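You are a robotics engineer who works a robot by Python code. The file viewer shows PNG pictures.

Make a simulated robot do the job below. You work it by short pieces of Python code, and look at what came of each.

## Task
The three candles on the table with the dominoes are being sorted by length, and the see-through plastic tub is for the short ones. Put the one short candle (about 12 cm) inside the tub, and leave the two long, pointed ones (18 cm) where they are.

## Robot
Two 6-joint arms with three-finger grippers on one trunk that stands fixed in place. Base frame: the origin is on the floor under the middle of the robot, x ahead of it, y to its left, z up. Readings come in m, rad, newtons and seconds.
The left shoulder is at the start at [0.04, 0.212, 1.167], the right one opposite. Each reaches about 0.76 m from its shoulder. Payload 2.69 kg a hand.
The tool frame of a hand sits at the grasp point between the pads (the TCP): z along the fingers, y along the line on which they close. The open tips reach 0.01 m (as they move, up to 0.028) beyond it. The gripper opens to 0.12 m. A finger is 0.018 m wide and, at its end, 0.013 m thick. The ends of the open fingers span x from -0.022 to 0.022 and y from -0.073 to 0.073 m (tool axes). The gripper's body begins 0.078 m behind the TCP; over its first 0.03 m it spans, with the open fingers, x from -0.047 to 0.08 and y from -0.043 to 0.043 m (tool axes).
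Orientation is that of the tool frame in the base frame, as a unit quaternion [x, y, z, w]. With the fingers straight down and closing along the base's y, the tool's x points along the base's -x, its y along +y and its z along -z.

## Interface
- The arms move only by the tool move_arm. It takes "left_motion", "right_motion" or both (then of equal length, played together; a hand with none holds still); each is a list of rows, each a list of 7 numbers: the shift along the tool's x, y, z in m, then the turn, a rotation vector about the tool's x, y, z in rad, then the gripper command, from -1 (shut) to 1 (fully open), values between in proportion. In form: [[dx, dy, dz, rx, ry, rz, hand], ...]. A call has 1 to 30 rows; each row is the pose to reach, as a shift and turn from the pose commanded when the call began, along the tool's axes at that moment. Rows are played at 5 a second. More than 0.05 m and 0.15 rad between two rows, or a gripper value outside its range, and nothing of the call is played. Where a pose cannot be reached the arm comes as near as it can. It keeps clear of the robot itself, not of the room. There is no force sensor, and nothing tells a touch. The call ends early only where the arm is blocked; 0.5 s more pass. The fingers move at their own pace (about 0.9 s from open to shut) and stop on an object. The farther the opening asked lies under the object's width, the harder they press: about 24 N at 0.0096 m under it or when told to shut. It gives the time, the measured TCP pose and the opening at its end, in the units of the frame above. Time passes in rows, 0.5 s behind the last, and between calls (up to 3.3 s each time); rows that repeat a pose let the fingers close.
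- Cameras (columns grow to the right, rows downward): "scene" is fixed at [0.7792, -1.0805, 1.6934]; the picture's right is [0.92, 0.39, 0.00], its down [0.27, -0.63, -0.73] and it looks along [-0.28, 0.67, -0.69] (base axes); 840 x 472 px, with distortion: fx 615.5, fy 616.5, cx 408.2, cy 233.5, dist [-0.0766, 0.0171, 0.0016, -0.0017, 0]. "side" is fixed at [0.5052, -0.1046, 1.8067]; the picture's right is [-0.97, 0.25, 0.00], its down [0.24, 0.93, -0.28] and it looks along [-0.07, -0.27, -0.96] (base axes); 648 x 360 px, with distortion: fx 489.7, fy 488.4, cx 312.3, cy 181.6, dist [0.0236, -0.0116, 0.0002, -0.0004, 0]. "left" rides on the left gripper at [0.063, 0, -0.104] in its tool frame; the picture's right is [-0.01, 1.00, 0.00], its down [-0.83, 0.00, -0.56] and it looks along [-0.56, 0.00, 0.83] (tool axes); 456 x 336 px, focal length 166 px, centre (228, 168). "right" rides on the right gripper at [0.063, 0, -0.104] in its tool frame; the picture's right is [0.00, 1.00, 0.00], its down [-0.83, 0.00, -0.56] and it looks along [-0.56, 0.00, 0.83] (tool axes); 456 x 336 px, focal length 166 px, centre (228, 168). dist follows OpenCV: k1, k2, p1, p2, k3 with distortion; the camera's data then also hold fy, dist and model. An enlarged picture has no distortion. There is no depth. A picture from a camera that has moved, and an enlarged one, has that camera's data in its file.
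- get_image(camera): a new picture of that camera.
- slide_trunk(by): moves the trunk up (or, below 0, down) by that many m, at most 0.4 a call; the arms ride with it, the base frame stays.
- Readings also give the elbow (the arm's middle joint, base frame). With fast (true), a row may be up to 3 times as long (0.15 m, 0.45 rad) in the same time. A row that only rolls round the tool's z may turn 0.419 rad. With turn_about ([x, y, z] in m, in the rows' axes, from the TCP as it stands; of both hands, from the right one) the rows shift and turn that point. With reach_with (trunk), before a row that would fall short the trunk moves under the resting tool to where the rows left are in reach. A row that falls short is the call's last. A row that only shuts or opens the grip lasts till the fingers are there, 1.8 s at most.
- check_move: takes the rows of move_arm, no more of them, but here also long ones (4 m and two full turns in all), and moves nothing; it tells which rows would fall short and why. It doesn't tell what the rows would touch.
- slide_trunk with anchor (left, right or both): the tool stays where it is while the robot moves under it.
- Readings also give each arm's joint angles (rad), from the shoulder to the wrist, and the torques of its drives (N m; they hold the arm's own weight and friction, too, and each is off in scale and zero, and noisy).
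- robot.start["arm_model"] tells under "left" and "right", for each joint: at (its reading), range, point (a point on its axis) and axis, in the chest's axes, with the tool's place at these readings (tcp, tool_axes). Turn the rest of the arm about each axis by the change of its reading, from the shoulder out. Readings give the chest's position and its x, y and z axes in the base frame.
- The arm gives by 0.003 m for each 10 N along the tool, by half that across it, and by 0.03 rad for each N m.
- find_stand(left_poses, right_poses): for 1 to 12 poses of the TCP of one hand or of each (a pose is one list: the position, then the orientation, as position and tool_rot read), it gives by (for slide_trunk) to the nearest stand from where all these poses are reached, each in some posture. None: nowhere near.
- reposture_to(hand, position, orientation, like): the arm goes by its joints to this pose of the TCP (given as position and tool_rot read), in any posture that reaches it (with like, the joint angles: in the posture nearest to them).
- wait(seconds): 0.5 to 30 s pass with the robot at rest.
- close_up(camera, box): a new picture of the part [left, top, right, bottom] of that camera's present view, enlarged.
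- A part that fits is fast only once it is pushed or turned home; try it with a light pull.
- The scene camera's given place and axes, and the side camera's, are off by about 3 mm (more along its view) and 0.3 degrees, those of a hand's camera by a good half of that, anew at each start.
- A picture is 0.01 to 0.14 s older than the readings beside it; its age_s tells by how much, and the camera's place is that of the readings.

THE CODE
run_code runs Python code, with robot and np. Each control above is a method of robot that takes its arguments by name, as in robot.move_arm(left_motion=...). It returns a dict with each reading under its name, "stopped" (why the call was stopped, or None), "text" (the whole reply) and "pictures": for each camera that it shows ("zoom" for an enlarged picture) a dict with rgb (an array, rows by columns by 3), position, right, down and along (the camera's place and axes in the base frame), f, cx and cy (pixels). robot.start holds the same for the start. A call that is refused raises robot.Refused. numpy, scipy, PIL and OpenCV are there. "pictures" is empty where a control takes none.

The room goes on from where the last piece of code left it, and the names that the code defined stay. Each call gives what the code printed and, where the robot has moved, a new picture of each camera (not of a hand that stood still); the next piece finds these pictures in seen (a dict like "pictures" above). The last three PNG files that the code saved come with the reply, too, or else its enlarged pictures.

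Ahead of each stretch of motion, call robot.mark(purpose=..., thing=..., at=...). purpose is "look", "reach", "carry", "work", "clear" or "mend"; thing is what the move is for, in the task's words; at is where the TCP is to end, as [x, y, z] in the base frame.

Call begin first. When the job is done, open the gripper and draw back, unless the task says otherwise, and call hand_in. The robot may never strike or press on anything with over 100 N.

Request:
begin()

```text
The code runs in /workdir/runs/start0.
time: 0.0
left_position: [0.5514, 0.211, 0.9376]
left_tool_rot: [-0.001, 1.0, 0.0, 0.0]
left_opening: 0.1202
left_joint angles: [1.194, 0.0, 0.0, 0.805, 0.0, -1.998, 0.0]
left_joint torques: [17.33, -0.99, -1.23, 3.76, -0.11, -0.25, 0.01]
left_elbow: [0.3226, 0.2128, 1.0857]
right_position: [0.2784, -0.4166, 1.1015]
right_tool_rot: [0.0, 1.0, 0.0, 0.001]
right_opening: 0.1198
right_joint angles: [0.166, 2.08, 0.0, 1.936, 2.103, -1.552, 0.318]
right_joint torques: [4.39, 7.22, 0.11, -2.12, 0.06, -0.06, -0.07]
right_elbow: [0.0469, -0.4696, 1.3119]
trunk travel left (down, up): [-0.294, 0.204]
chest position: [-0.0005, -0.0003, 1.1666]
chest axes: [[1.0, 0.0, -0.0002], [0.0, 1.0, 0.0001], [0.0002, -0.0001, 1.0]]
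at 0 s; pictures: scene, right, left, side
```

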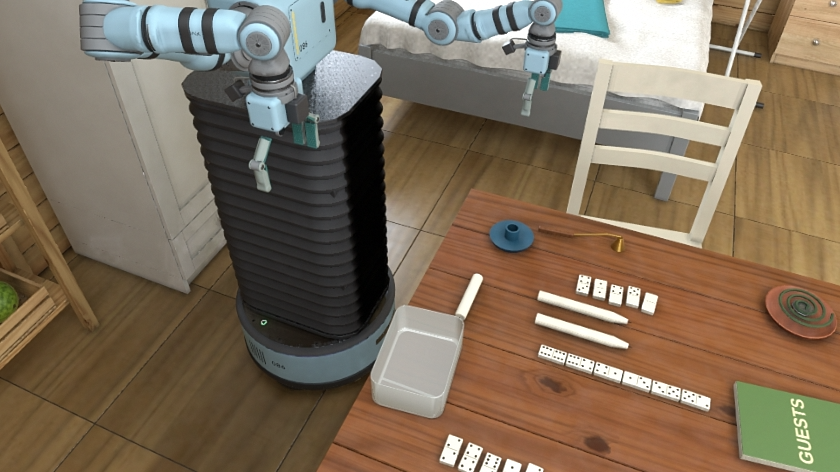

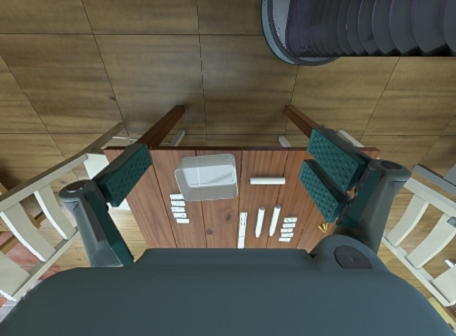

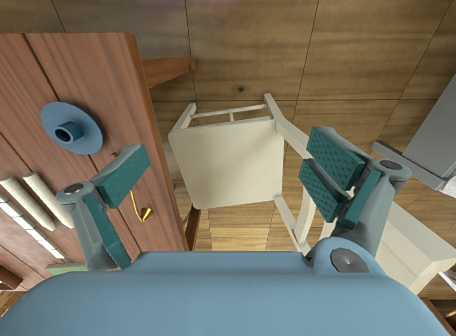

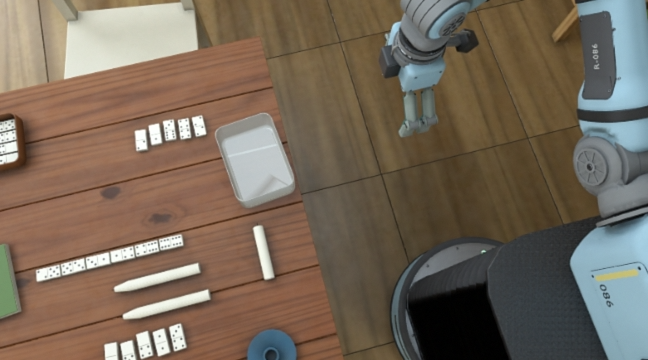

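```python
print(robot.start.keys())
for k,v in robot.start['pictures'].items():
    print(k,{a:(b if a!='rgb' else b.shape) for a,b in v.items()})
print(robot.start['arm_model'])
Z={}
Z['s1']=robot.close_up(camera='side',box=[190,100,330,300])['pictures']['zoom']
Z['c1']=robot.close_up(camera='scene',box=[350,255,520,425])['pictures']['zoom']
Z['r1']=robot.close_up(camera='right',box=[160,135,320,255])['pictures']['zoom']
for k,v in Z.items():
    print(k,{a:(b if a!='rgb' else b.shape) for a,b in v.items()})
```

```text
dict_keys(['stopped', 'text', 'time', 'left_position', 'left_tool_rot', 'left_opening', 'left_joint angles', 'left_joint torques', 'left_elbow', 'right_position', 'right_tool_rot', 'right_opening', 'right_joint angles', 'right_joint torques', 'right_elbow', 'trunk travel left (down, up)', 'chest position', 'chest axes', 'pictures', 'arm_model'])
scene {'position': array([ 0.7792, -1.0805,  1.6934]), 'right': array([0.9207, 0.3902, 0.    ]), 'down': array([ 0.2683, -0.6331, -0.7261]), 'along': array([-0.2833,  0.6685, -0.6876]), 'f': 615.5, 'cx': 408.2, 'cy': 233.5, 'fy': 616.5, 'dist': array([-0.0766,  0.0171,  0.0016, -0.0017,  0.    ]), 'model': 'radial', 'age_s': 0.098, 'rgb': (472, 840, 3)}
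right {'position': array([ 0.2172, -0.4161,  1.2066]), 'right': array([-0.0033,  1.    , -0.0022]), 'down': array([0.8316, 0.004 , 0.5553]), 'along': array([ 5.553e-01,  1.000e-04, -8.316e-01]), 'f': 166.2, 'cx': 228.0, 'cy': 168.0, 'age_s': 0.092, 'rgb': (336, 456, 3)}
left {'position': array([0.4902, 0.2117, 1.0408]), 'right': array([ 0.0058,  1.    , -0.0024]), 'down': array([ 0.8311, -0.0035,  0.5562]), 'along': array([ 0.5562, -0.0053, -0.8311]), 'f': 166.2, 'cx': 228.0, 'cy': 168.0, 'age_s': 0.082, 'rgb': (336, 456, 3)}
side {'position': array([ 0.5052, -0.1046,  1.8067]), 'right': array([-0.9683,  0.2499,  0.    ]), 'down': array([ 0.2401,  0.9302, -0.2777]), 'along': array([-0.0694, -0.2689, -0.9607]), 'f': 489.7, 'cx': 312.3, 'cy': 181.6, 'fy': 488.4, 'dist': array([ 0.0236, -0.0116,  0.0002, -0.0004,  0.    ]), 'model': 'radial', 'age_s': 0.093, 'rgb': (360, 648, 3)}
{'left': {'at': [1.19363, -0.00017, 0.0, 0.80425, -0.00035, -1.99788, -0.00052], 'range': [[-1.15192, 2.96706], [-0.40143, 2.56563], [0.0, 0.0], [0.03491, 2.51327], [-2.86234, 2.86234], [-2.00713, 2.00713], [-3.00197, 3.00197]], 'point': [[0.0398, 0.1475, 0.0001], [0.0398, 0.2122, 0.0001], [0.1215, 0.2122, -0.0323], [0.3225, 0.2122, -0.082], [0.4036, 0.2122, -0.0756], [0.5514, 0.2122, -0.0083], [0.5514, 0.2122, -0.0633]], 'axis': [[0.0, -1.0, 0.0001], [0.368, 0.0001, 0.9298], [0.0, 0.0, 0.0], [-0.0001, -1.0, 0.0002], [-0.9101, 0.0, -0.4145], [0.0, -1.0, -0.0001], [-0.0003, -0.0001, 1.0]], 'slides': [False, False, False, False, False, False, False], 'tcp': [0.5515, 0.2122, -0.2287], 'tool_axes': [[-1.0, 0.0005, -0.0003], [0.0005, 1.0, 0.0001], [0.0003, 0.0001, -1.0]]}, 'right': {'at': [0.16546, 2.08026, 0.0, 1.93609, 2.10365, -1.55177, 0.31765], 'range': [[-1.15192, 2.96706], [-0.40143, 2.56563], [0.0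, 0.0], [0.03491, 2.51327], [-2.86234, 2.86234], [-2.00713, 2.00713], [-3.00197, 3.00197]], 'point': [[0.0398, -0.1472, 0.0001], [0.0398, -0.2119, 0.0001], [0.0327, -0.2887, 0.0424], [0.0436, -0.4678, 0.1457], [0.1239, -0.4665, 0.1585], [0.2782, -0.4159, 0.1556], [0.2782, -0.4159, 0.1006]], 'axis': [[0.0, -1.0, 0.0001], [-0.9863, 0.0, -0.1649], [0.0, 0.0, 0.0], [-0.1439, 0.4878, 0.861], [0.9499, 0.3119, -0.0179], [0.312, -0.9501, 0.0004], [0.0011, 0.0, -1.0]], 'slides': [False, False, False, False, False, False, False], 'tcp': [0.2784, -0.4159, -0.0648], 'tool_axes': [[-1.0, 0.0005, -0.0011], [0.0005, 1.0, 0.0], [0.0011, 0.0, -1.0]]}}
s1 {'position': array([ 0.5052, -0.1046,  1.8067]), 'right': array([-0.9683,  0.2499,  0.    ]), 'down': array([ 0.2401,  0.9302, -0.2777]), 'along': array([-0.0694, -0.2689, -0.9607]), 'f': 878.2, 'cx': 417.5, 'cy': 146.5, 'age_s': 0.093, 'rgb': (359, 648, 3)}
c1 {'position': array([ 0.7792, -1.0805,  1.6934]), 'right': array([0.9207, 0.3902, 0.    ]), 'down': array([ 0.2683, -0.6331, -0.7261]), 'along': array([-0.2833,  0.6685, -0.6876]), 'f': 1703.3, 'cx': 344.5, 'cy': -59.4, 'age_s': 0.098, 'rgb': (475, 840, 3)}
r1 {'position': array([ 0.2172, -0.4161,  1.2066]), 'right': array([-0.0033,  1.    , -0.0022]), 'down': array([0.8316, 0.004 , 0.5553]), 'along': array([ 5.553e-01,  1.000e-04, -8.316e-01]), 'f': 465.5, 'cx': 194.4, 'cy': 92.4, 'age_s': 0.092, 'rgb': (336, 456, 3)}
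at 0 s; pictures: 002_zoom.png, 003_zoom.png, 004_zoom.png
```

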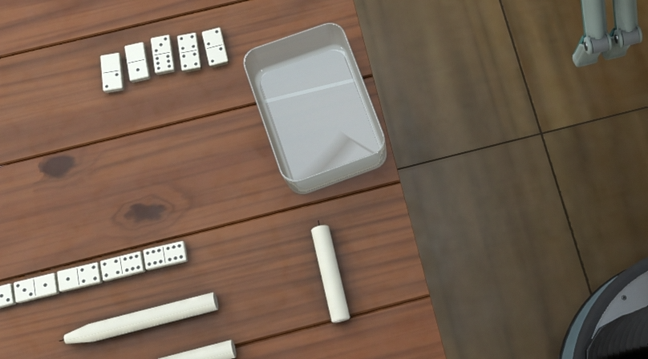

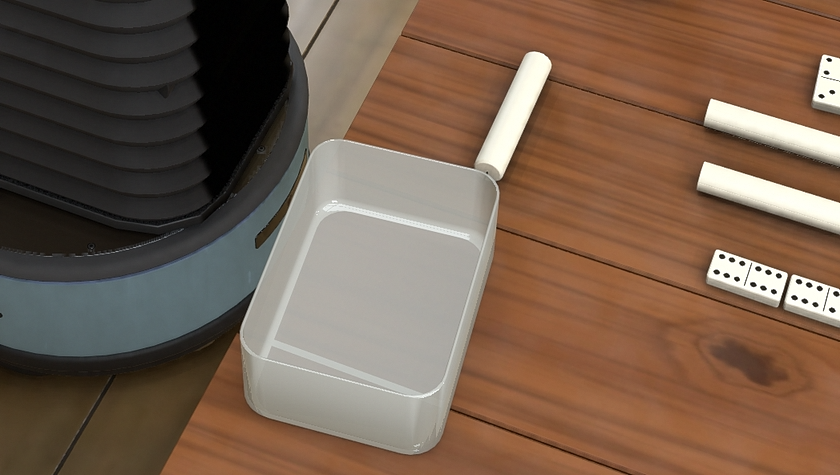

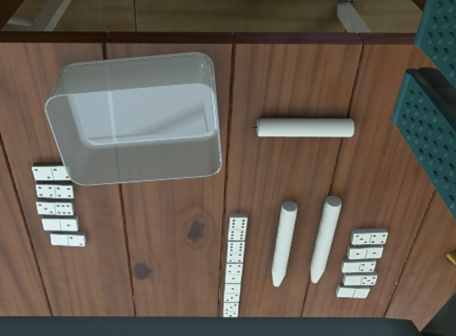

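```python
Z['s2']=robot.close_up(camera='side',box=[210,215,320,285])['pictures']['zoom']
Z['c2']=robot.close_up(camera='scene',box=[430,260,510,335])['pictures']['zoom']
Z['r2']=robot.close_up(camera='right',box=[232,160,308,210])['pictures']['zoom']
```

```text
at 0 s; pictures: 005_zoom.png, 006_zoom.png, 007_zoom.png
```

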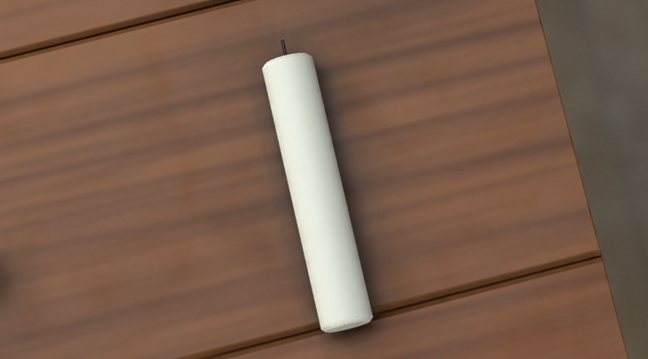

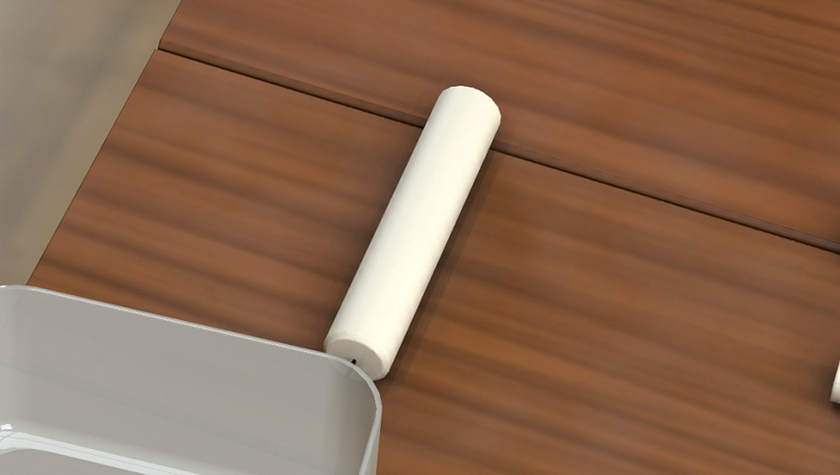

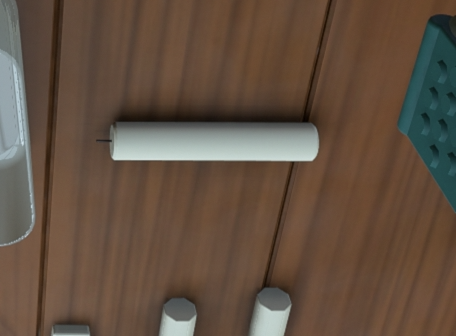

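```python
Z['s3']=robot.close_up(camera='side',box=[200,105,310,215])['pictures']['zoom']
Z['c3']=robot.close_up(camera='scene',box=[355,298,480,425])['pictures']['zoom']
Z['r3']=robot.close_up(camera='right',box=[168,145,246,207])['pictures']['zoom']
```

```text
at 0 s; pictures: 008_zoom.png, 009_zoom.png, 010_zoom.png
```

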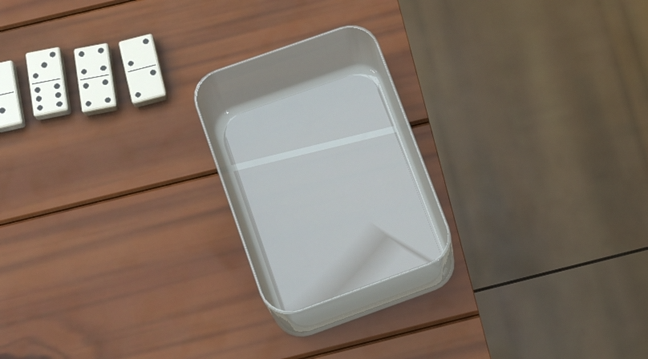

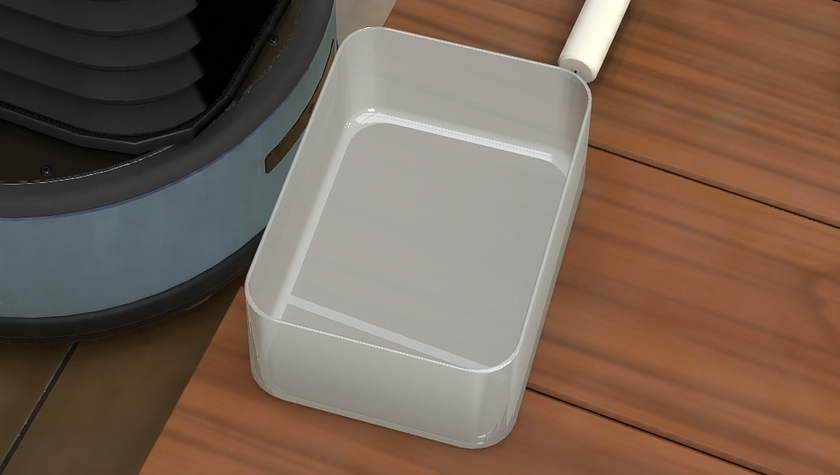

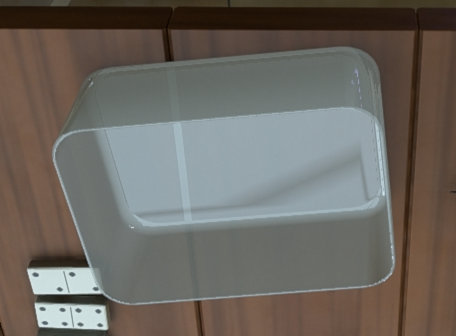

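```python
def ray(P,u,v):
    d=P['along']+P['right']*(u-P['cx'])/P['f']+P['down']*(v-P['cy'])/P['f']
    return np.array(P['position']),d/np.linalg.norm(d)
def tri(*obs):
    A=np.zeros((3,3));b=np.zeros(3);R=[]
    for P,u,v in obs:
        o,d=ray(P,u,v);M=np.eye(3)-np.outer(d,d);A+=M;b+=M@o;R.append((o,M))
    x=np.linalg.solve(A,b)
    return x.round(4),[round(float(np.linalg.norm(M@(x-o))),4) for o,M in R]
def onz(P,u,v,z):
    o,d=ray(P,u,v);return o+d*(z-o[2])/d[2]
def proj(P,x):
    r=np.array(x)-P['position'];w=r@P['along']
    return np.array([P['cx']+P['f']*(r@P['right'])/w,P['cy']+P['f']*(r@P['down'])/w])
print('wick tip',tri((Z['s2'],282,40),(Z['c2'],353,362),(Z['r2'],97,141)))
print('wick end',tri((Z['s2'],287,62),(Z['c2'],357,358),(Z['r2'],112,141)))
print('butt end',tri((Z['s2'],346,324),(Z['c2'],471,108),(Z['r2'],314,142)))
print('seam at edge',tri((Z['s2'],601,256),(Z['c2'],159,49)))
print('seam2 at edge',tri((Z['s3'],428,121),(Z['r3'],170,29)))
print('seam3 at edge',tri((Z['s3'],479,315),(Z['r3'],417,30)))
import matplotlib
```

```text
wick tip (array([ 0.5734, -0.3425,  0.7483]), [0.0041, 0.0019, 0.0034])
wick end (array([ 0.5741, -0.3344,  0.744 ]), [0.0049, 0.0017, 0.0041])
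butt end (array([ 0.574 , -0.2187,  0.7443]), [0.0035, 0.0028, 0.0036])
seam at edge (array([ 0.4613, -0.2193,  0.7231]), [0.0013, 0.0013])
seam2 at edge (array([ 0.4617, -0.5138,  0.739 ]), [0.0028, 0.0028])
seam3 at edge (array([ 0.4625, -0.3685,  0.7349]), [0.0043, 0.0043])
Traceback (most recent call last):
  File "code4", line 21, in <module>
    import matplotlib
ModuleNotFoundError: No module named 'matplotlib'
at 0 s; pictures: none, as the robot has not moved
```

```python
from scipy.optimize import least_squares
rim={'s3':[(195,97),(203,78),(215,70),(280,48),(346,26),(362,27),(376,40),(410,137),(449,245),(446,258),(435,266),(360,290),(290,312),(275,309),(265,298),(230,198)],
'c3':[(372,27),(350,34),(339,47),(292,166),(246,288),(250,305),(268,318),(370,345),(480,372),(503,366),(516,352),(555,224),(591,100),(587,83),(568,70),(470,48)],
'r3':[(54,152),(60,137),(76,130),(200,118),(345,107),(366,111),(378,124),(386,190),(394,262),(388,279),(368,287),(250,296),(133,304),(113,299),(100,285),(77,220)]}
def sd(p,q):
    cx,cy,th,a,b,r=q
    c,s=np.cos(th),np.sin(th);x=c*(p[0]-cx)+s*(p[1]-cy);y=-s*(p[0]-cx)+c*(p[1]-cy)
    d=np.array([abs(x)-a+r,abs(y)-b+r]);return np.linalg.norm(np.maximum(d,0))+min(max(d),0)-r
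def res(q,keys):
    return [sd(onz(Z[k],u,v,q[6]),q[:6]) for k in keys for u,v in rim[k]]
r=least_squares(res,[0.54,-0.47,0,0.06,0.09,0.02,0.8],args=(list(rim),));print(r.x.round(4),np.std(r.fun))
h=r.x[6]
for k in rim:
    rr=least_squares(lambda q:res(list(q)+[h],[k]),r.x[:6]);print(k,rr.x.round(4),np.std(rr.fun))
for k,a,b in [('s2',(287,62),(346,324)),('c2',(357,358),(471,108)),('r2',(112,141),(314,142))]:
    print(k,onz(Z[k],*a,0.744).round(4),onz(Z[k],*b,0.744).round(4),Z[k]['f'])
print(np.linalg.norm(onz(Z['s2'],287,198,0.744)-onz(Z['s2'],340,186,0.744)))
print(np.linalg.norm(onz(Z['s2'],262,69,0.744)-onz(Z['s2'],313,57,0.744)))
```

```text
[ 0.5443 -0.4769  0.1047  0.0644  0.0894  0.0159  0.8041] 0.00319840964762638
s3 [ 0.5398 -0.4729  0.1028  0.0632  0.0901  0.0172] 0.0008400903387989507
c3 [ 0.5448 -0.4792  0.1112  0.0641  0.0887  0.0177] 0.0002790344986630383
r3 [ 0.5474 -0.4792  0.1061  0.0658  0.0898  0.0177] 0.00035049907997565364
s2 [ 0.5705 -0.331   0.744 ] [ 0.571  -0.2168  0.744 ] 2510.2
c2 [ 0.5748 -0.3365  0.744 ] [ 0.5744 -0.2222  0.744 ] 3877.2
r2 [ 0.5787 -0.336   0.744 ] [ 0.5788 -0.2174  0.744 ] 997.4
0.022846234053473125
0.022341355312325457
at 0 s; pictures: none, as the robot has not moved
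```

```python
from scipy.spatial.transform import Rotation as Rot
import cv2
AM=robot.start['arm_model']['right']
def fk(q,chest=np.array([0,0,1.1666]),full=False):
    R=np.eye(3);t=np.zeros(3);pts=[]
    for i in range(7):
        ax=np.array(AM['axis'][i]);p=np.array(AM['point'][i]);pts.append(R@p+t+chest)
        if np.linalg.norm(ax)<.5: continue
        Ri=Rot.from_rotvec(ax/np.linalg.norm(ax)*(q[i]-AM['at'][i])).as_matrix()
        t=R@(p-Ri@p)+t;R=R@Ri
    P=R@np.array(AM['tcp'])+t+chest;RR=R@np.array(AM['tool_axes']).T
    return (P,RR,pts) if full else (P,RR)
idx=[0,1,3,4,5,6];lo=np.array(AM['range'])[idx,0];hi=np.array(AM['range'])[idx,1]
def ik(P,R,dz,q0):
    ch=np.array([0,0,1.1666+dz])
    def f(x):
        q=np.zeros(7);q[idx]=x;p,r=fk(q,ch)
        return np.r_[p-P,0.3*Rot.from_matrix(r@R.T).as_rotvec()]
    s=least_squares(f,np.clip(np.array(q0)[idx],lo+1e-4,hi-1e-4),bounds=(lo,hi));q=np.zeros(7);q[idx]=s.x
    return q,np.linalg.norm(s.fun)
def ori(tilt,yaw=0,sgn=1,side=0):
    # tool x along sgn*base y, fingers lean forward by tilt
    x=np.array([0,sgn,0.]);z=np.array([0,0,-1.]);R=np.c_[x,np.cross(z,x),z]
    return Rot.from_euler('z',yaw,degrees=True).as_matrix()@Rot.from_euler('x',side,degrees=True).as_matrix()@Rot.from_euler('y',-tilt,degrees=True).as_matrix()@R
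print(ori(10).round(2))
for name,C in [('pick',[.574,-.277,.744]),('pickup',[.574,-.277,.86]),('tubup',[.54,-.465,.85]),('tub',[.54,-.465,.75])]:
  for dz in [-0.08,-0.12,-0.16]:
    for tilt in [4,7,10,14]:
        R=ori(tilt);P=np.array(C)-R[:,2]*0.02
        q,e=ik(P,R,dz,[1.2,0.1,0,0.7,0,-1.8,1.5])
        print(name,dz,tilt,q.round(2),round(e,4))
S=robot.start['pictures']
def und(P,u,v):
    K=np.array([[P['f'],0,P['cx']],[0,P['fy'],P['cy']],[0,0,1]])
    n=cv2.undistortPoints(np.array([[[u,v]]],float),K,P['dist'])[0,0];return P['cx']+n[0]*P['f'],P['cy']+n[1]*P['f']
print('table corner',onz(S['scene'],*und(S['scene'],472,189),0.733),onz(S['left'],134,33,0.733),onz(S['left'],185,250,0.733))
print('chair',tri((S['scene'],*und(S['scene'],587,150)),(S['left'],330,150)))
```

```text
[[ 0.    0.98  0.17]
 [ 1.    0.    0.  ]
 [ 0.    0.17 -0.98]]
pick -0.08 4 [ 1.18  0.12  0.    0.43  0.06 -1.54  1.46] 0.0
pick -0.08 7 [ 1.05  0.13  0.    0.69  0.08 -1.63  1.47] 0.0
pick -0.08 10 [ 0.97  0.14  0.    0.85  0.1  -1.65  1.48] 0.0
pick -0.08 14 [ 0.89  0.15  0.    1.01  0.12 -1.66  1.49] 0.0
pick -0.12 4 [ 1.18  0.13  0.    0.59  0.06 -1.71  1.46] 0.0
pick -0.12 7 [ 1.09  0.14  0.    0.79  0.08 -1.76  1.47] 0.0
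pick -0.12 10 [ 1.02  0.14  0.    0.93  0.1  -1.78  1.48] 0.0
pick -0.12 14 [ 0.94  0.15  0.    1.08  0.12 -1.78  1.5 ] 0.0
pick -0.16 4 [ 1.23  0.13  0.    0.65  0.05 -1.82  1.46] 0.0
pick -0.16 7 [ 1.15  0.14  0.    0.83  0.07 -1.86  1.47] 0.0
pick -0.16 10 [ 1.08  0.14  0.    0.97  0.09 -1.88  1.48] 0.0
pick -0.16 14 [ 1.01  0.15  0.    1.12  0.12 -1.88  1.5 ] 0.0
pickup -0.08 4 [ 1.3   0.13  0.    0.66  0.05 -1.89  1.46] 0.0
pickup -0.08 7 [ 1.22  0.14  0.    0.83  0.07 -1.93  1.47] 0.0
pickup -0.08 10 [ 1.15  0.14  0.    0.97  0.09 -1.95  1.48] 0.0
pickup -0.08 14 [ 1.08  0.15  0.    1.12  0.11 -1.96  1.5 ] 0.0
pickup -0.12 4 [ 1.4   0.13  0.    0.61  0.03 -1.94  1.46] 0.0
pickup -0.12 7 [ 1.31  0.14  0.    0.8   0.06 -1.99  1.47] 0.0
pickup -0.12 10 [ 1.25  0.14  0.    0.92  0.07 -2.01  1.48] 0.0021
pickup -0.12 14 [ 1.18  0.15  0.    1.06  0.1  -2.01  1.49] 0.005
pickup -0.16 4 [ 1.53  0.13  0.    0.49  0.02 -1.95  1.45] 0.0
pickup -0.16 7 [ 1.44  0.13  0.    0.69  0.04 -2.01  1.46] 0.0023
pickup -0.16 10 [ 1.4   0.14  0.    0.77  0.05 -2.01  1.46] 0.008
pickup -0.16 14 [ 1.33  0.15  0.    0.91  0.08 -2.01  1.47] 0.0138
tubup -0.08 4 [ 1.47  0.48  0.    0.21  0.08 -1.61  1.1 ] 0.0087
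tubup -0.08 7 [ 1.44  0.5   0.    0.27  0.12 -1.62  1.09] 0.0
tubup -0.08 10 [ 1.25  0.53  0.    0.62  0.25 -1.75  1.14] 0.0
tubup -0.08 14 [ 1.13  0.56  0.    0.83  0.35 -1.78  1.19] 0.0
tubup -0.12 4 [ 1.55  0.48  0.    0.21  0.04 -1.68  1.09] 0.0101
tubup -0.12 7 [ 1.55  0.49  0.    0.21  0.07 -1.65  1.09] 0.0011
tubup -0.12 10 [ 1.35  0.52  0.    0.59  0.2  -1.81  1.13] 0.0
tubup -0.12 14 [ 1.23  0.56  0.    0.82  0.31 -1.86  1.18] 0.0
tubup -0.16 4 [ 1.64  0.48  0.    0.21  0.   -1.75  1.09] 0.0138
tubup -0.16 7 [ 1.64  0.49  0.    0.21  0.03 -1.72  1.09] 0.0048
tubup -0.16 10 [ 1.49  0.51  0.    0.49  0.13 -1.84  1.11] 0.0
tubup -0.16 14 [ 1.35  0.55  0.    0.76  0.25 -1.91  1.16] 0.0
tub -0.08 4 [ 1.26  0.48  0.    0.21  0.17 -1.41  1.1 ] 0.0158
tub -0.08 7 [ 1.26  0.49  0.    0.21  0.2  -1.38  1.09] 0.0071
tub -0.08 10 [ 1.17  0.5   0.    0.37  0.27 -1.43  1.1 ] 0.0
tub -0.08 14 [ 0.98  0.54  0.    0.69  0.39 -1.51  1.16] 0.0
tub -0.12 4 [ 1.35  0.48  0.    0.21  0.13 -1.5   1.1 ] 0.0112
tub -0.12 7 [ 1.34  0.49  0.    0.21  0.16 -1.46  1.09] 0.0023
tub -0.12 10 [ 1.16  0.52  0.    0.55  0.28 -1.6   1.14] 0.0
tub -0.12 14 [ 1.02  0.55  0.    0.78  0.38 -1.64  1.19] 0.0
tub -0.16 4 [ 1.43  0.48  0.    0.21  0.1  -1.57  1.1 ] 0.0089
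tub -0.16 7 [ 1.42  0.49  0.    0.21  0.13 -1.54  1.09] 0.0
tub -0.16 10 [ 1.21  0.53  0.    0.61  0.26 -1.71  1.14] 0.0
tub -0.16 14 [ 1.09  0.56  0.    0.83  0.37 -1.74  1.2 ] 0.0
table corner [0.46604892 0.06099661 0.733     ] [0.46085901 0.07526701 0.733     ] [1.02422422 0.06459682 0.733     ]
chair (array([0.6933, 0.4766, 0.6453]), [0.0053, 0.0053])
at 0 s; pictures: none, as the robot has not moved
```

```python
Rg=ori(4.5)
C=np.array([.574,-.277,.744])
Ppre=C-Rg[:,2]*0.02+np.array([0,0,0.11])
qpre,e=ik(Ppre,Rg,-0.11,[1.2,0.1,0,0.7,0,-1.8,1.5]);print(Ppre,qpre,e)
q0=np.array(robot.start['right_joint angles'])
for s in np.linspace(0,1,11):
    p,r,pts=fk(q0+(qpre-q0)*s,full=True);print(round(s,1),p.round(3),r[:,2].round(2),pts[3].round(2))
def quat(R): return Rot.from_matrix(R).as_quat().tolist()
def rows_from(P0,R0,poses):
    return [list(R0.T@(np.array(P)-P0))+list(Rot.from_matrix(R0.T@R).as_rotvec())+[g] for P,R,g in poses]
P0=np.array(robot.start['right_position']);R0=Rot.from_quat(robot.start['right_tool_rot']).as_matrix()
print(robot.check_move(right_motion=rows_from(P0,R0,[(Ppre+[0,0,0.11],Rg,1)]))['text'])
Rt=ori(10,6)
print(robot.find_stand(right_poses=[list(Ppre)+quat(Rg),list(Ppre-[0,0,.11])+quat(Rg),[.537,-.465,.87]+quat(Rt),[.537,-.465,.77]+quat(Rt)])['text'])
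```

```text
[ 0.57243082 -0.277       0.87393835] [ 1.3376091   0.13101599  0.          0.67273869  0.04291612 -1.93422797
  1.46114184] 1.5890236737862877e-13
0.0 [ 0.278 -0.416  1.102] [ 0. -0. -1.] [ 0.04 -0.47  1.31]
0.1 [ 0.314 -0.463  1.103] [ 0.19 -0.   -0.98] [ 0.04 -0.49  1.26]
0.2 [ 0.344 -0.505  1.095] [ 0.32 -0.01 -0.95] [ 0.05 -0.5   1.21]
0.3 [ 0.373 -0.537  1.076] [ 0.41 -0.01 -0.91] [ 0.07 -0.5   1.16]
0.4 [ 0.404 -0.553  1.048] [ 0.45 -0.   -0.9 ] [ 0.11 -0.49  1.12]
0.5 [ 0.438 -0.549  1.015] [ 0.44  0.02 -0.9 ] [ 0.15 -0.47  1.09]
0.6 [ 0.475 -0.523  0.985] [ 0.41  0.06 -0.91] [ 0.2  -0.44  1.07]
0.7 [ 0.511 -0.477  0.964] [ 0.34  0.09 -0.94] [ 0.24 -0.4   1.07]
0.8 [ 0.542 -0.417  0.956] [ 0.25  0.11 -0.96] [ 0.28 -0.36  1.08]
0.9 [ 0.563 -0.348  0.963] [ 0.16  0.08 -0.98] [ 0.31 -0.31  1.1 ]
1.0 [ 0.572 -0.277  0.984] [ 0.08 -0.   -1.  ] [ 0.33 -0.25  1.13]
right hand would fall short: row 1 (row 1: joint 2 at its end (1 is at the shoulder); short by 0.216 m and 0.977 rad; another posture of the arm reaches the last pose; with reach_with the robot looks for a place from which the rows are in reach)
by: None
at 0 s; pictures: scene, side
```

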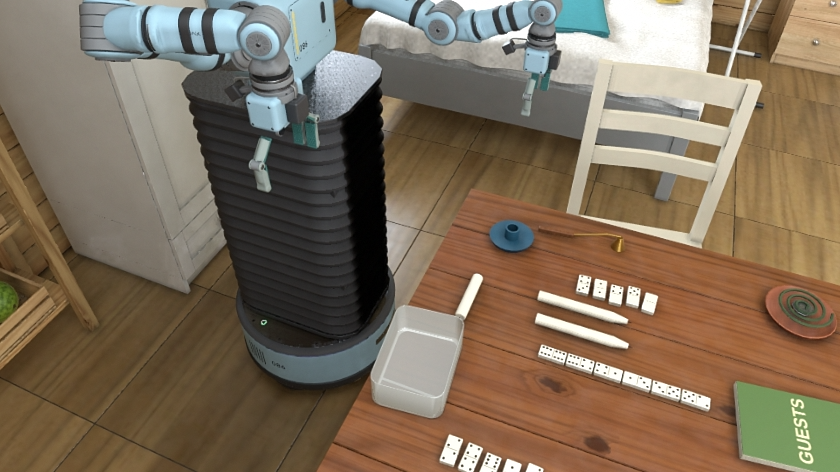

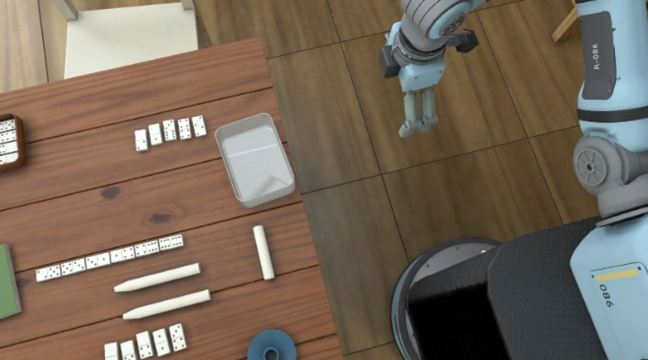

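```python
for nm,P,R in [('pre',Ppre,Rg),('grasp',Ppre-[0,0,.11],Rg),('grasp7',Ppre-[0.001,0,.11],ori(7)),('tubup',[.537,-.465,.87],Rt),('tub',[.537,-.465,.77],Rt),('tub13',[.537,-.465,.77],ori(13,6)),('tubup13',[.537,-.465,.87],ori(13,6))]:
    r=robot.find_stand(right_poses=[list(P)+quat(R)]);print(nm,r['text'].split('\n')[0],[ (dz,ik(np.array(P),R,dz,qpre)[0].round(2)[[3,5]].tolist()) for dz in (-0.08,-0.11,-0.14)])
```

```text
pre by: None [(-0.08, [0.69, -1.89]), (-0.11, [0.67, -1.93]), (-0.14, [0.62, -1.96])]
grasp by: None [(-0.08, [0.49, -1.57]), (-0.11, [0.61, -1.69]), (-0.14, [0.66, -1.78])]
grasp7 by: None [(-0.08, [0.69, -1.63]), (-0.11, [0.77, -1.73]), (-0.14, [0.81, -1.81])]
tubup by: None [(-0.08, [0.57, -1.73]), (-0.11, [0.55, -1.78]), (-0.14, [0.49, -1.81])]
tub by: None [(-0.08, [0.21, -1.35]), (-0.11, [0.46, -1.54]), (-0.14, [0.54, -1.64])]
tub13 by: None [(-0.08, [0.56, -1.48]), (-0.11, [0.65, -1.58]), (-0.14, [0.71, -1.67])]
tubup13 by: None [(-0.08, [0.73, -1.76]), (-0.11, [0.72, -1.82]), (-0.14, [0.68, -1.86])]
at 0 s; pictures: scene, side
```

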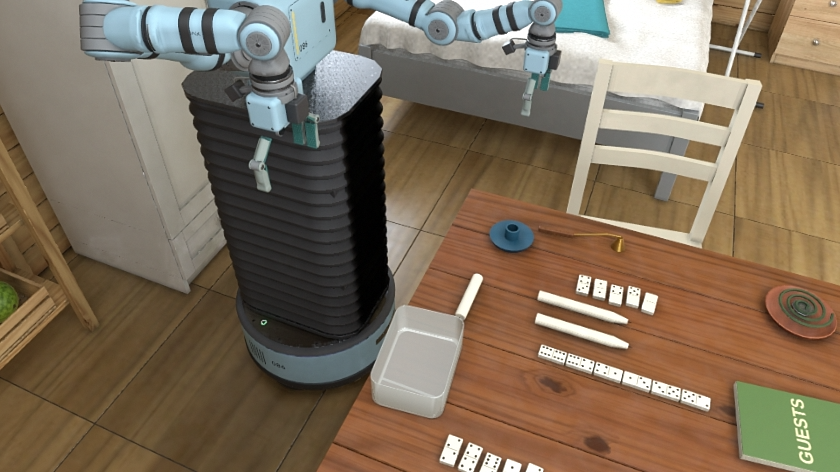

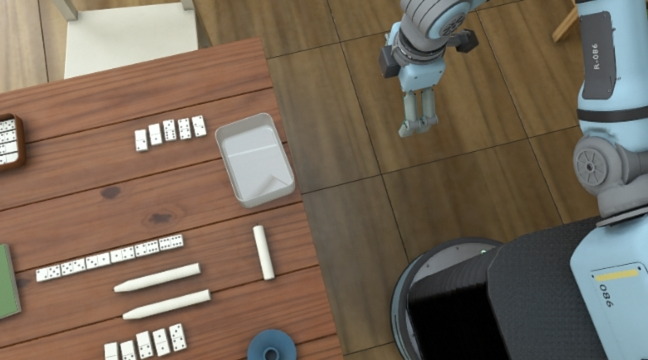

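```python
r=robot.find_stand(right_poses=[list(P0)+quat(R0)]);print(r['text'].split('\n')[0])
for x in (0.45,0.5,0.53,0.55,0.57):
    print(x,[ (t,robot.find_stand(right_poses=[[x,-.277,.764]+quat(ori(t))])['by']) for t in (0,5,10,20)])
for nm,P,R in [('pre',Ppre,Rg),('grasp',Ppre-[0,0,.11],Rg),('tubup',[.537,-.465,.87],Rt),('tub',[.537,-.465,.77],Rt),('tub13',[.537,-.465,.77],ori(13,6))]:
    print(nm,robot.check_move(right_motion=rows_from(P0,R0,[(np.array(P)+[0,0,0.11],R,1)]))['text'].split('\n')[0])
```

```text
by: 0.0
0.45 [(0, 0.0), (5, 0.0), (10, 0.0), (20, 0.0)]
0.5 [(0, 0.0), (5, 0.0), (10, -0.1), (20, -0.1)]
0.53 [(0, -0.1), (5, -0.1), (10, -0.1), (20, -0.1)]
0.55 [(0, None), (5, -0.1), (10, -0.1), (20, -0.1)]
0.57 [(0, None), (5, None), (10, -0.2), (20, -0.2)]
pre right hand would fall short: row 1 (row 1: joint 2 at its end (1 is at the shoulder); short by 0.216 m and 0.977 rad; another posture of the arm reaches the last pose; with reach_with the robot looks for a place from which the rows are in reach)
grasp right hand would fall short: row 1 (row 1: joint 2 at its end (1 is at the shoulder); short by 0.237 m and 0.925 rad; another posture of the arm reaches the last pose; with reach_with the robot looks for a place from which the rows are in reach)
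tubup right hand would fall short: row 1 (row 1: joint 2, 4 at its end (1 is at the shoulder); short by 0.046 m and 0.227 rad; another posture of the arm reaches the last pose; with reach_with the robot looks for a place from which the rows are in reach)
tub right hand would fall short: row 1 (row 1: joint 4 at its end (1 is at the shoulder); short by 0.073 m and 0.314 rad; another posture of the arm reaches the last pose; with reach_with the robot looks for a place from which the rows are in reach)
tub13 right hand would fall short: row 1 (row 1: joint 4 at its end (1 is at the shoulder); short by 0.071 m and 0.279 rad; another posture of the arm reaches the last pose; with reach_with the robot looks for a place from which the rows are in reach)
at 0 s; pictures: scene, side
```

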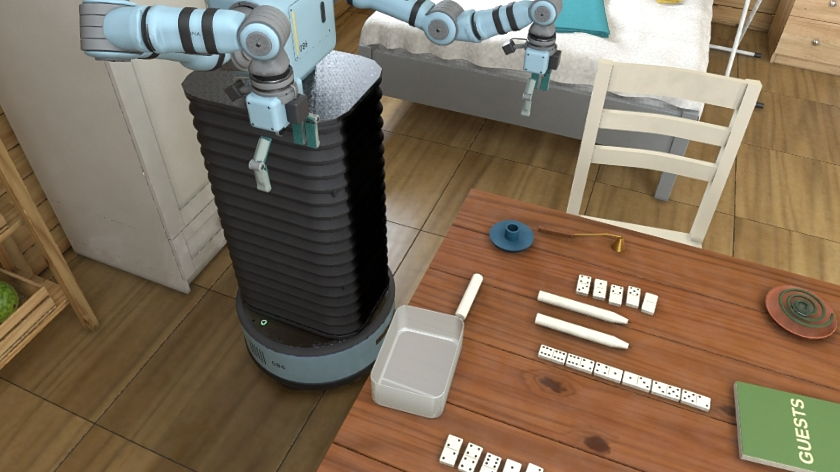

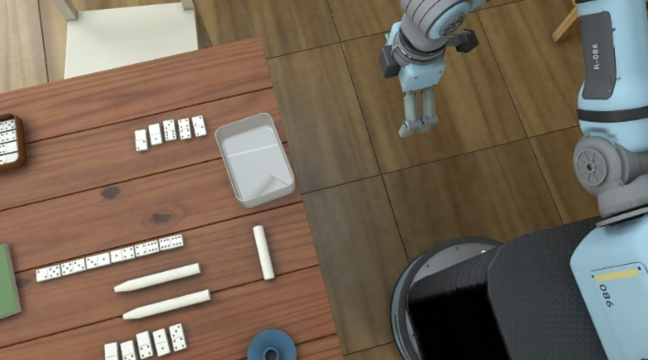

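```python
Rg=ori(5)
Ppre=C-Rg[:,2]*0.02+np.array([0,0,0.10])
qpre,e=ik(Ppre,Rg,-0.12,qpre);print(Ppre,qpre.round(2),e)
robot.mark(purpose='reach',thing='short candle',at=[0.572,-0.277,0.764])
r1=robot.reposture_to(hand='right',position=(Ppre+[0,0,0.12]).tolist(),orientation=quat(Rg),like=qpre.tolist())
print(r1['text'])
H1=robot.get_image(camera='right')['pictures']['right']
Z['h1']=robot.close_up(camera='right',box=[150,60,310,200])['pictures']['zoom']
if r1['stopped'] is None and np.linalg.norm(np.array(r1['right_position'])-Ppre-[0,0,0.12])<0.01:
    r2=robot.slide_trunk(by=-0.12);print(r2['text'])
```

```text
[ 0.57225689 -0.277       0.86392389] [ 1.32  0.13  0.    0.71  0.05 -1.94  1.46] 1.860742893811167e-11
time: 3.1
left_position: [0.5517, 0.2108, 0.9374]
left_tool_rot: [-0.001, 1.0, 0.0, 0.0]
left_opening: 0.1202
left_joint angles: [1.194, 0.0, 0.0, 0.801, 0.0, -1.995, 0.0]
left_joint torques: [17.0, -0.25, -1.23, 4.3, -0.14, -0.24, 0.03]
left_elbow: [0.3219, 0.2118, 1.0873]
right_position: [0.5726, -0.2776, 0.9852]
right_tool_rot: [0.706, 0.707, 0.03, 0.029]
right_opening: 0.1198
right_joint angles: [1.323, 0.134, 0.0, 0.709, 0.051, -1.946, 1.461]
right_joint torques: [14.25, 0.43, 0.02, 3.68, 0.14, 0.11, -0.05]
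right_elbow: [0.3283, -0.2503, 1.1203]
trunk travel left (down, up): [-0.294, 0.204]
chest position: [-0.0004, -0.0003, 1.1671]
chest axes: [[1.0, 0.0, -0.0002], [0.0, 1.0, 0.0002], [0.0002, -0.0002, 1.0]]
time: 5.1
left_position: [0.5519, 0.2125, 0.8194]
left_tool_rot: [-0.001, 1.0, 0.0, 0.0]
left_opening: 0.1202
left_joint angles: [1.201, 0.0, 0.0, 0.798, 0.0, -1.998, 0.0]
left_joint torques: [16.53, -0.74, -1.37, 3.83, -0.12, -0.16, -0.05]
left_elbow: [0.3251, 0.2145, 0.9688]
right_position: [0.5724, -0.2772, 0.865]
right_tool_rot: [0.706, 0.707, 0.031, 0.03]
right_opening: 0.1198
right_joint angles: [1.328, 0.133, 0.0, 0.702, 0.047, -1.946, 1.461]
right_joint torques: [14.24, 0.25, 0.11, 3.74, 0.08, 0.14, -0.06]
right_elbow: [0.3308, -0.2541, 1.0031]
trunk travel left (down, up): [-0.174, 0.324]
chest position: [0.0, 0.0006, 1.0461]
chest axes: [[1.0, 0.0, 0.0001], [0.0, 1.0, 0.0], [-0.0001, 0.0, 1.0]]
at 5 s; pictures: scene, right, left, side, 051_zoom.png
```

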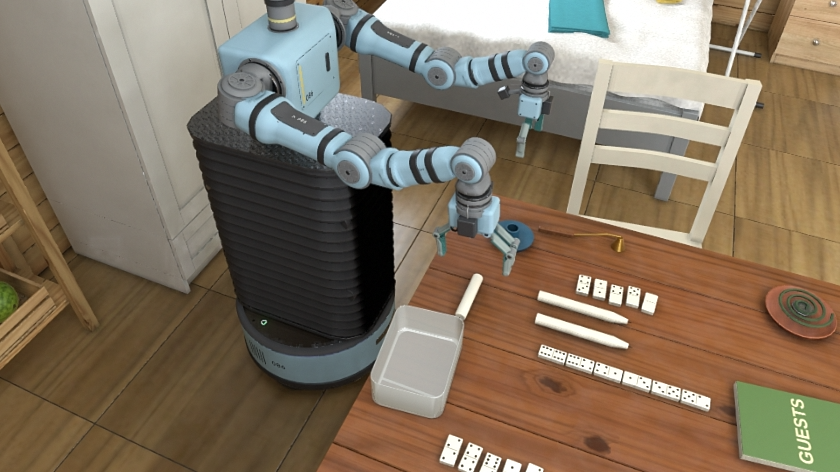

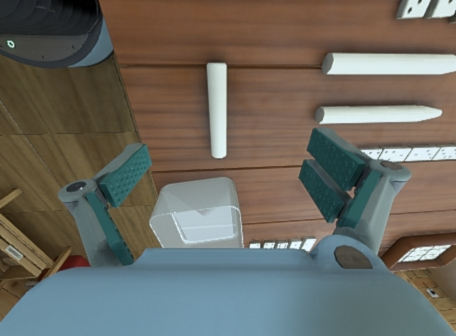

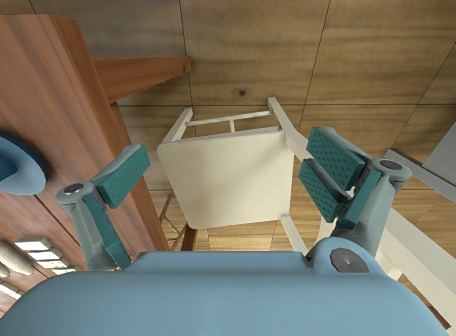

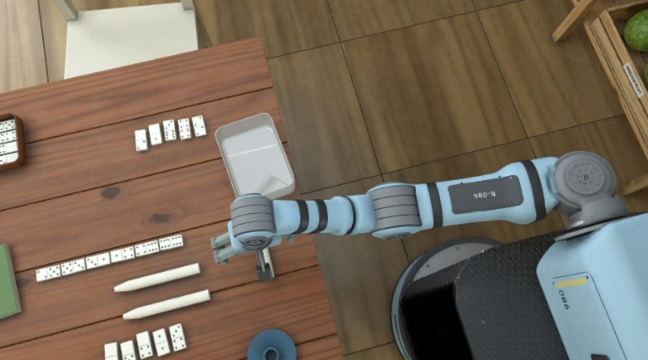

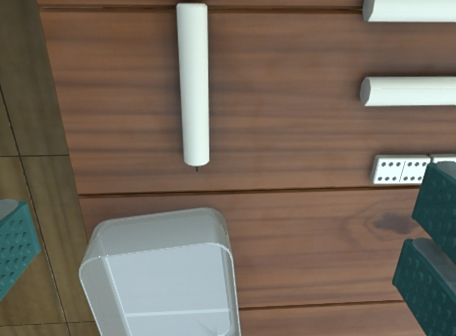

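```python
H2=seen['right']
Z['h2']=robot.close_up(camera='right',box=[140,50,296,170])['pictures']['zoom']
Z['h2b']=robot.close_up(camera='right',box=[135,140,285,255])['pictures']['zoom']
Z['h2c']=robot.close_up(camera='right',box=[300,0,456,170])['pictures']['zoom']
for k in ('h1','h2','h2b','h2c'): print(k,{a:(b if a!='rgb' else b.shape) for a,b in Z[k].items()})
```

```text
h1 {'position': array([ 0.5631, -0.2145,  1.0887]), 'right': array([0.9964, 0.0069, 0.0853]), 'down': array([-0.0415, -0.8331,  0.5516]), 'along': array([ 0.0749, -0.5531, -0.8297]), 'f': 399.0, 'cx': 223.2, 'cy': 259.2, 'age_s': 0.101, 'rgb': (336, 456, 3)}
h2 {'position': array([ 0.5654, -0.2136,  0.9714]), 'right': array([0.9961, 0.0068, 0.0878]), 'down': array([-0.0432, -0.8317,  0.5534]), 'along': array([ 0.0768, -0.5551, -0.8282]), 'f': 465.5, 'cx': 256.0, 'cy': 330.4, 'age_s': 0.084, 'rgb': (336, 456, 3)}
h2b {'position': array([ 0.5654, -0.2136,  0.9714]), 'right': array([0.9961, 0.0068, 0.0878]), 'down': array([-0.0432, -0.8317,  0.5534]), 'along': array([ 0.0768, -0.5551, -0.8282]), 'f': 485.7, 'cx': 280.6, 'cy': 81.8, 'age_s': 0.084, 'rgb': (336, 456, 3)}
h2c {'position': array([ 0.5654, -0.2136,  0.9714]), 'right': array([0.9961, 0.0068, 0.0878]), 'down': array([-0.0432, -0.8317,  0.5534]), 'along': array([ 0.0768, -0.5551, -0.8282]), 'f': 328.6, 'cx': 5.4, 'cy': 332.0, 'age_s': 0.084, 'rgb': (336, 456, 3)}
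at 5 s; pictures: 054_zoom.png, 055_zoom.png, 056_zoom.png
```

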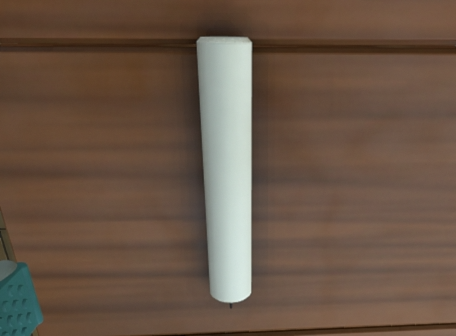

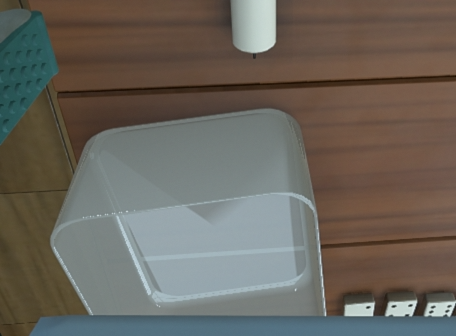

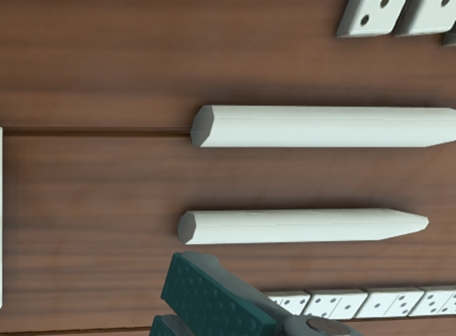

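```python
from PIL import Image
def crop(k,u,v,r=30,s=5):
    im=Image.fromarray(Z[k]['rgb']);return np.array(im.crop((u-r,v-r,u+r,v+r)).resize((2*r*s,2*r*s),Image.BICUBIC))
print('wick tip h1,h2',tri((Z['h1'],197,171),(Z['h2'],231,308)))
print('wick tip r2,h2',tri((Z['r2'],97,141),(Z['h2'],231,308)))
print('wick tip c2,h2',tri((Z['c2'],353,362),(Z['h2'],231,308)))
print('wick tip r2,h1',tri((Z['r2'],97,141),(Z['h1'],197,171)))
print('wick tip all',tri((Z['r2'],97,141),(Z['h1'],197,171),(Z['h2'],231,308),(Z['c2'],353,362),(Z['s2'],282,40)))
print('seam3',tri((Z['s3'],479,315),(Z['r3'],417,30),(Z['h2b'],58,94),(Z['h1'],79,196)))
Z['sd']=robot.close_up(camera='side',box=[100,215,220,335])['pictures']['zoom']
Z['cd']=robot.close_up(camera='scene',box=[525,265,665,385])['pictures']['zoom']
Z['hd']=robot.close_up(camera='right',box=[310,40,456,170])['pictures']['zoom']
```

```text
wick tip h1,h2 (array([ 0.5707, -0.3429,  0.7559]), [0.0011, 0.0011])
wick tip r2,h2 (array([ 0.5722, -0.3458,  0.7517]), [0.0005, 0.0005])
wick tip c2,h2 (array([ 0.5739, -0.3448,  0.7518]), [0.002, 0.002])
wick tip r2,h1 (array([ 0.5704, -0.3452,  0.7532]), [0.0014, 0.0014])
wick tip all (array([ 0.572 , -0.3438,  0.7509]), [0.0024, 0.0026, 0.0017, 0.0036, 0.0048])
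seam3 (array([ 0.4615, -0.3692,  0.7397]), [0.0056, 0.0034, 0.0015, 0.0014])
at 5 s; pictures: 057_zoom.png, 058_zoom.png, 059_zoom.png
```

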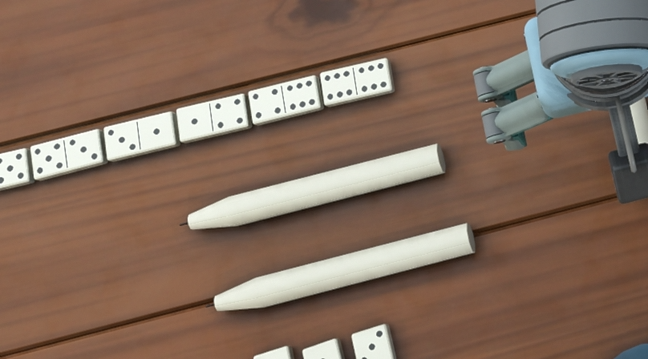

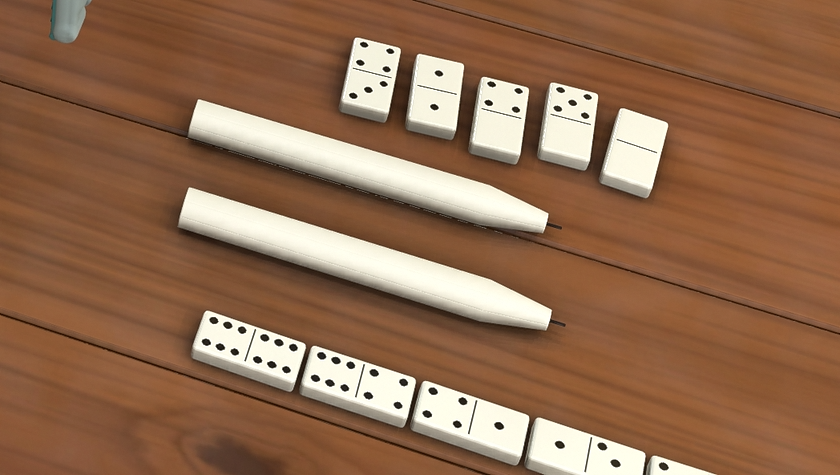

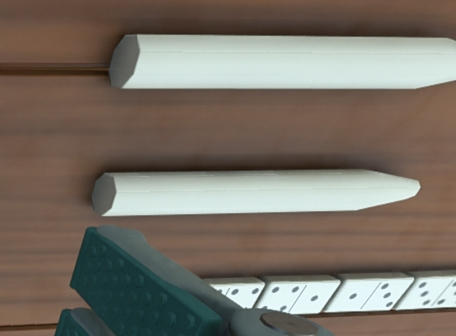

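```python
Z['H2']=H2
obs={
'wick':[('s2',282,40),('c2',353,362),('r2',97,141),('h1',197,171),('h2',231,308)],
'seam1':[('s2',601,256),('c2',159,49),('h1',45,8)],
'seam3':[('s3',479,315),('r3',417,30),('h2b',58,94),('h1',79,196)],
'seam2':[('s3',428,121),('r3',170,29)],
'l1tip':[('sd',189,222),('cd',550,320),('hd',419,187)],
'l1butt':[('sd',441,159),('cd',186,209),('hd',104,194),('h1',365,91),('r2',180,311)],
'l2butt':[('sd',471,239),('cd',195,119),('hd',124,62),('r2',274,302)],
'pip':[('sd',194,122),('cd',499,426),('hd',358,293)],
'butt':[('s2',346,324),('c2',471,108),('r2',314,142),('h2',224.5,39),('h1',191.5,5)],
}
def grp(k):
    return 'side' if k[0]=='s' else 'scene' if k[0]=='c' else 'r' if k[0]=='r' else 'h1' if k=='h1' else 'h2'
def adj(P,dt,dr):
    B=np.c_[P['right'],P['down'],P['along']];B2=B@Rot.from_rotvec(dr).as_matrix()
    Q=dict(P);Q['position']=P['position']+B@dt;Q['right'],Q['down'],Q['along']=B2.T;return Q
names=list(obs);X0=np.array([tri(*[(Z[k],u,v) for k,u,v in obs[n]])[0] for n in names])
sig=np.r_[[.003,.003,.005],[.004]*3,[.003,.003,.005],[.004]*3,[.0015]*3,[.0025]*3,([.0008]*3+[.0015]*3)*3]
def cam(k,x):
    g=grp(k)
    if g=='side': e=x[0:6]
    elif g=='scene': e=x[6:12]
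    else:
        i={'r':18,'h1':24,'h2':30}[g];e=x[12:18]+x[i:i+6]
    return adj(Z[k],e[:3],e[3:])
def f(x):
    X=x[36:].reshape(-1,3);out=list(x[:36]/sig)
    for n,p in zip(names,X):
        for k,u,v in obs[n]: out+=list((proj(cam(k,x),p)-[u,v])/1.5)
    return np.array(out)
s=least_squares(f,np.r_[np.zeros(36),X0.ravel()],loss='soft_l1',x_scale=0.003);xb=s.x
cov=np.linalg.inv(s.jac.T@s.jac);sdv=np.sqrt(np.diag(cov))
for n,p,e in zip(names,xb[36:].reshape(-1,3),sdv[36:].reshape(-1,3)): print(n,p.round(4),e.round(4))
print((xb[:36]/sig).round(1),np.abs(s.fun[36:]).max(),s.fun[36:].std())
ZA={k:cam(k,xb) for k in Z}
r=least_squares(lambda q:[sd(onz(ZA[k],u,v,q[6]),q[:6]) for k in rim for u,v in rim[k]],[0.54,-0.47,0,0.06,0.09,0.02,0.8]);print(r.x.round(4),np.std(r.fun));TUB=r.x
zc=xb[38]
print(onz(ZA['h2'],197,48,zc),onz(ZA['h2'],253,48,zc),onz(ZA['h2'],210,292,zc),onz(ZA['h2'],252,292,zc))
```

```text
wick [ 0.5721 -0.3432  0.7561] [0.0013 0.0013 0.0027]
seam1 [ 0.4625 -0.2239  0.7345] [0.0014 0.0014 0.0034]
seam3 [ 0.4625 -0.3708  0.7392] [0.0013 0.0012 0.0027]
seam2 [ 0.4633 -0.5158  0.7387] [0.0019 0.0017 0.0043]
l1tip [ 0.8915 -0.279   0.7555] [0.002  0.0016 0.0029]
l1butt [ 0.7126 -0.2802  0.7508] [0.0016 0.0014 0.0028]
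l2butt [ 0.7021 -0.2206  0.7519] [0.0016 0.0014 0.0029]
pip [ 0.8796 -0.3476  0.7532] [0.002  0.0019 0.0032]
butt [ 0.5723 -0.2211  0.7509] [0.0013 0.0013 0.0029]
[-0.2 -0.7 -0.2  0.6 -0.7 -0.3 -0.5 -0.5  0.   0.5 -0.2 -3.   0.9  0.2
  0.6  0.4 -0.3 -0.1  0.3  0.   0.1  0.2  0.3 -0.5  0.8  0.  -0.5  0.1
  0.4  0.1 -0.7  0.1  0.8 -0.  -1.5  0.3] 24.292820815547504 3.0836787783069926
[ 0.5434 -0.4772  0.1098  0.0641  0.0893  0.0181  0.8081] 0.0010301722717746765
[ 0.56155323 -0.22394227  0.75609077] [ 0.58356671 -0.22391589  0.75609077] [ 0.561202   -0.33281685  0.75609077] [ 0.58316911 -0.33374841  0.75609077]
at 5 s; pictures: none, as the robot has not moved
```

```python
obs['wick']=[o for o in obs['wick'] if o[0]!='c2']
def run():
    global xb,names
    names=list(obs);X0=np.array([tri(*[(Z[k],u,v) for k,u,v in obs[n]])[0] for n in names])
    s=least_squares(f,np.r_[np.zeros(36),X0.ravel()],loss='soft_l1',x_scale=0.003);xb=s.x
    for n,p in zip(names,xb[36:].reshape(-1,3)): print(n,p.round(4),[(k,(proj(cam(k,xb),p)-[u,v]).round(0).tolist()) for k,u,v in obs[n]])
    print((xb[:36]/sig).round(1))
run()
```

```text
wick [ 0.572  -0.3448  0.7518] [('s2', [0.0, -1.0]), ('r2', [0.0, 0.0]), ('h1', [1.0, 0.0]), ('h2', [0.0, -1.0])]
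seam1 [ 0.4629 -0.2236  0.7357] [('s2', [-1.0, 0.0]), ('c2', [0.0, 0.0]), ('h1', [-3.0, -0.0])]
seam3 [ 0.4624 -0.3706  0.7389] [('s3', [-0.0, -2.0]), ('r3', [1.0, -0.0]), ('h2b', [0.0, -0.0]), ('h1', [0.0, 0.0])]
seam2 [ 0.463  -0.5159  0.7384] [('s3', [1.0, 2.0]), ('r3', [-1.0, 0.0])]
l1tip [ 0.8912 -0.2789  0.7562] [('sd', [-0.0, 1.0]), ('cd', [0.0, -0.0]), ('hd', [-0.0, 0.0])]
l1butt [ 0.7125 -0.2799  0.7513] [('sd', [-1.0, -1.0]), ('cd', [-2.0, 0.0]), ('hd', [0.0, -1.0]), ('h1', [2.0, 0.0]), ('r2', [1.0, -0.0])]
l2butt [ 0.7021 -0.2204  0.7524] [('sd', [-1.0, -2.0]), ('cd', [-1.0, 0.0]), ('hd', [1.0, -0.0]), ('r2', [1.0, -1.0])]
pip [ 0.8793 -0.3473  0.754 ] [('sd', [-1.0, 2.0]), ('cd', [1.0, -1.0]), ('hd', [-36.0, 2.0])]
butt [ 0.5723 -0.2208  0.7516] [('s2', [1.0, 0.0]), ('c2', [0.0, -0.0]), ('r2', [-2.0, 0.0]), ('h2', [-1.0, 0.0]), ('h1', [1.0, -0.0])]
[-0.2 -0.7 -0.2  0.7 -0.6 -0.1 -0.1 -0.7  0.4  0.6 -0.3 -2.7  0.8  0.1
  0.4  0.4 -0.2  0.3  0.2 -0.  -0.   0.1  0.3 -0.4  0.8  0.1 -0.5  0.1
  0.4  0.1 -0.6  0.   0.9 -0.  -1.4  0.5]
at 5 s; pictures: none, as the robot has not moved
```

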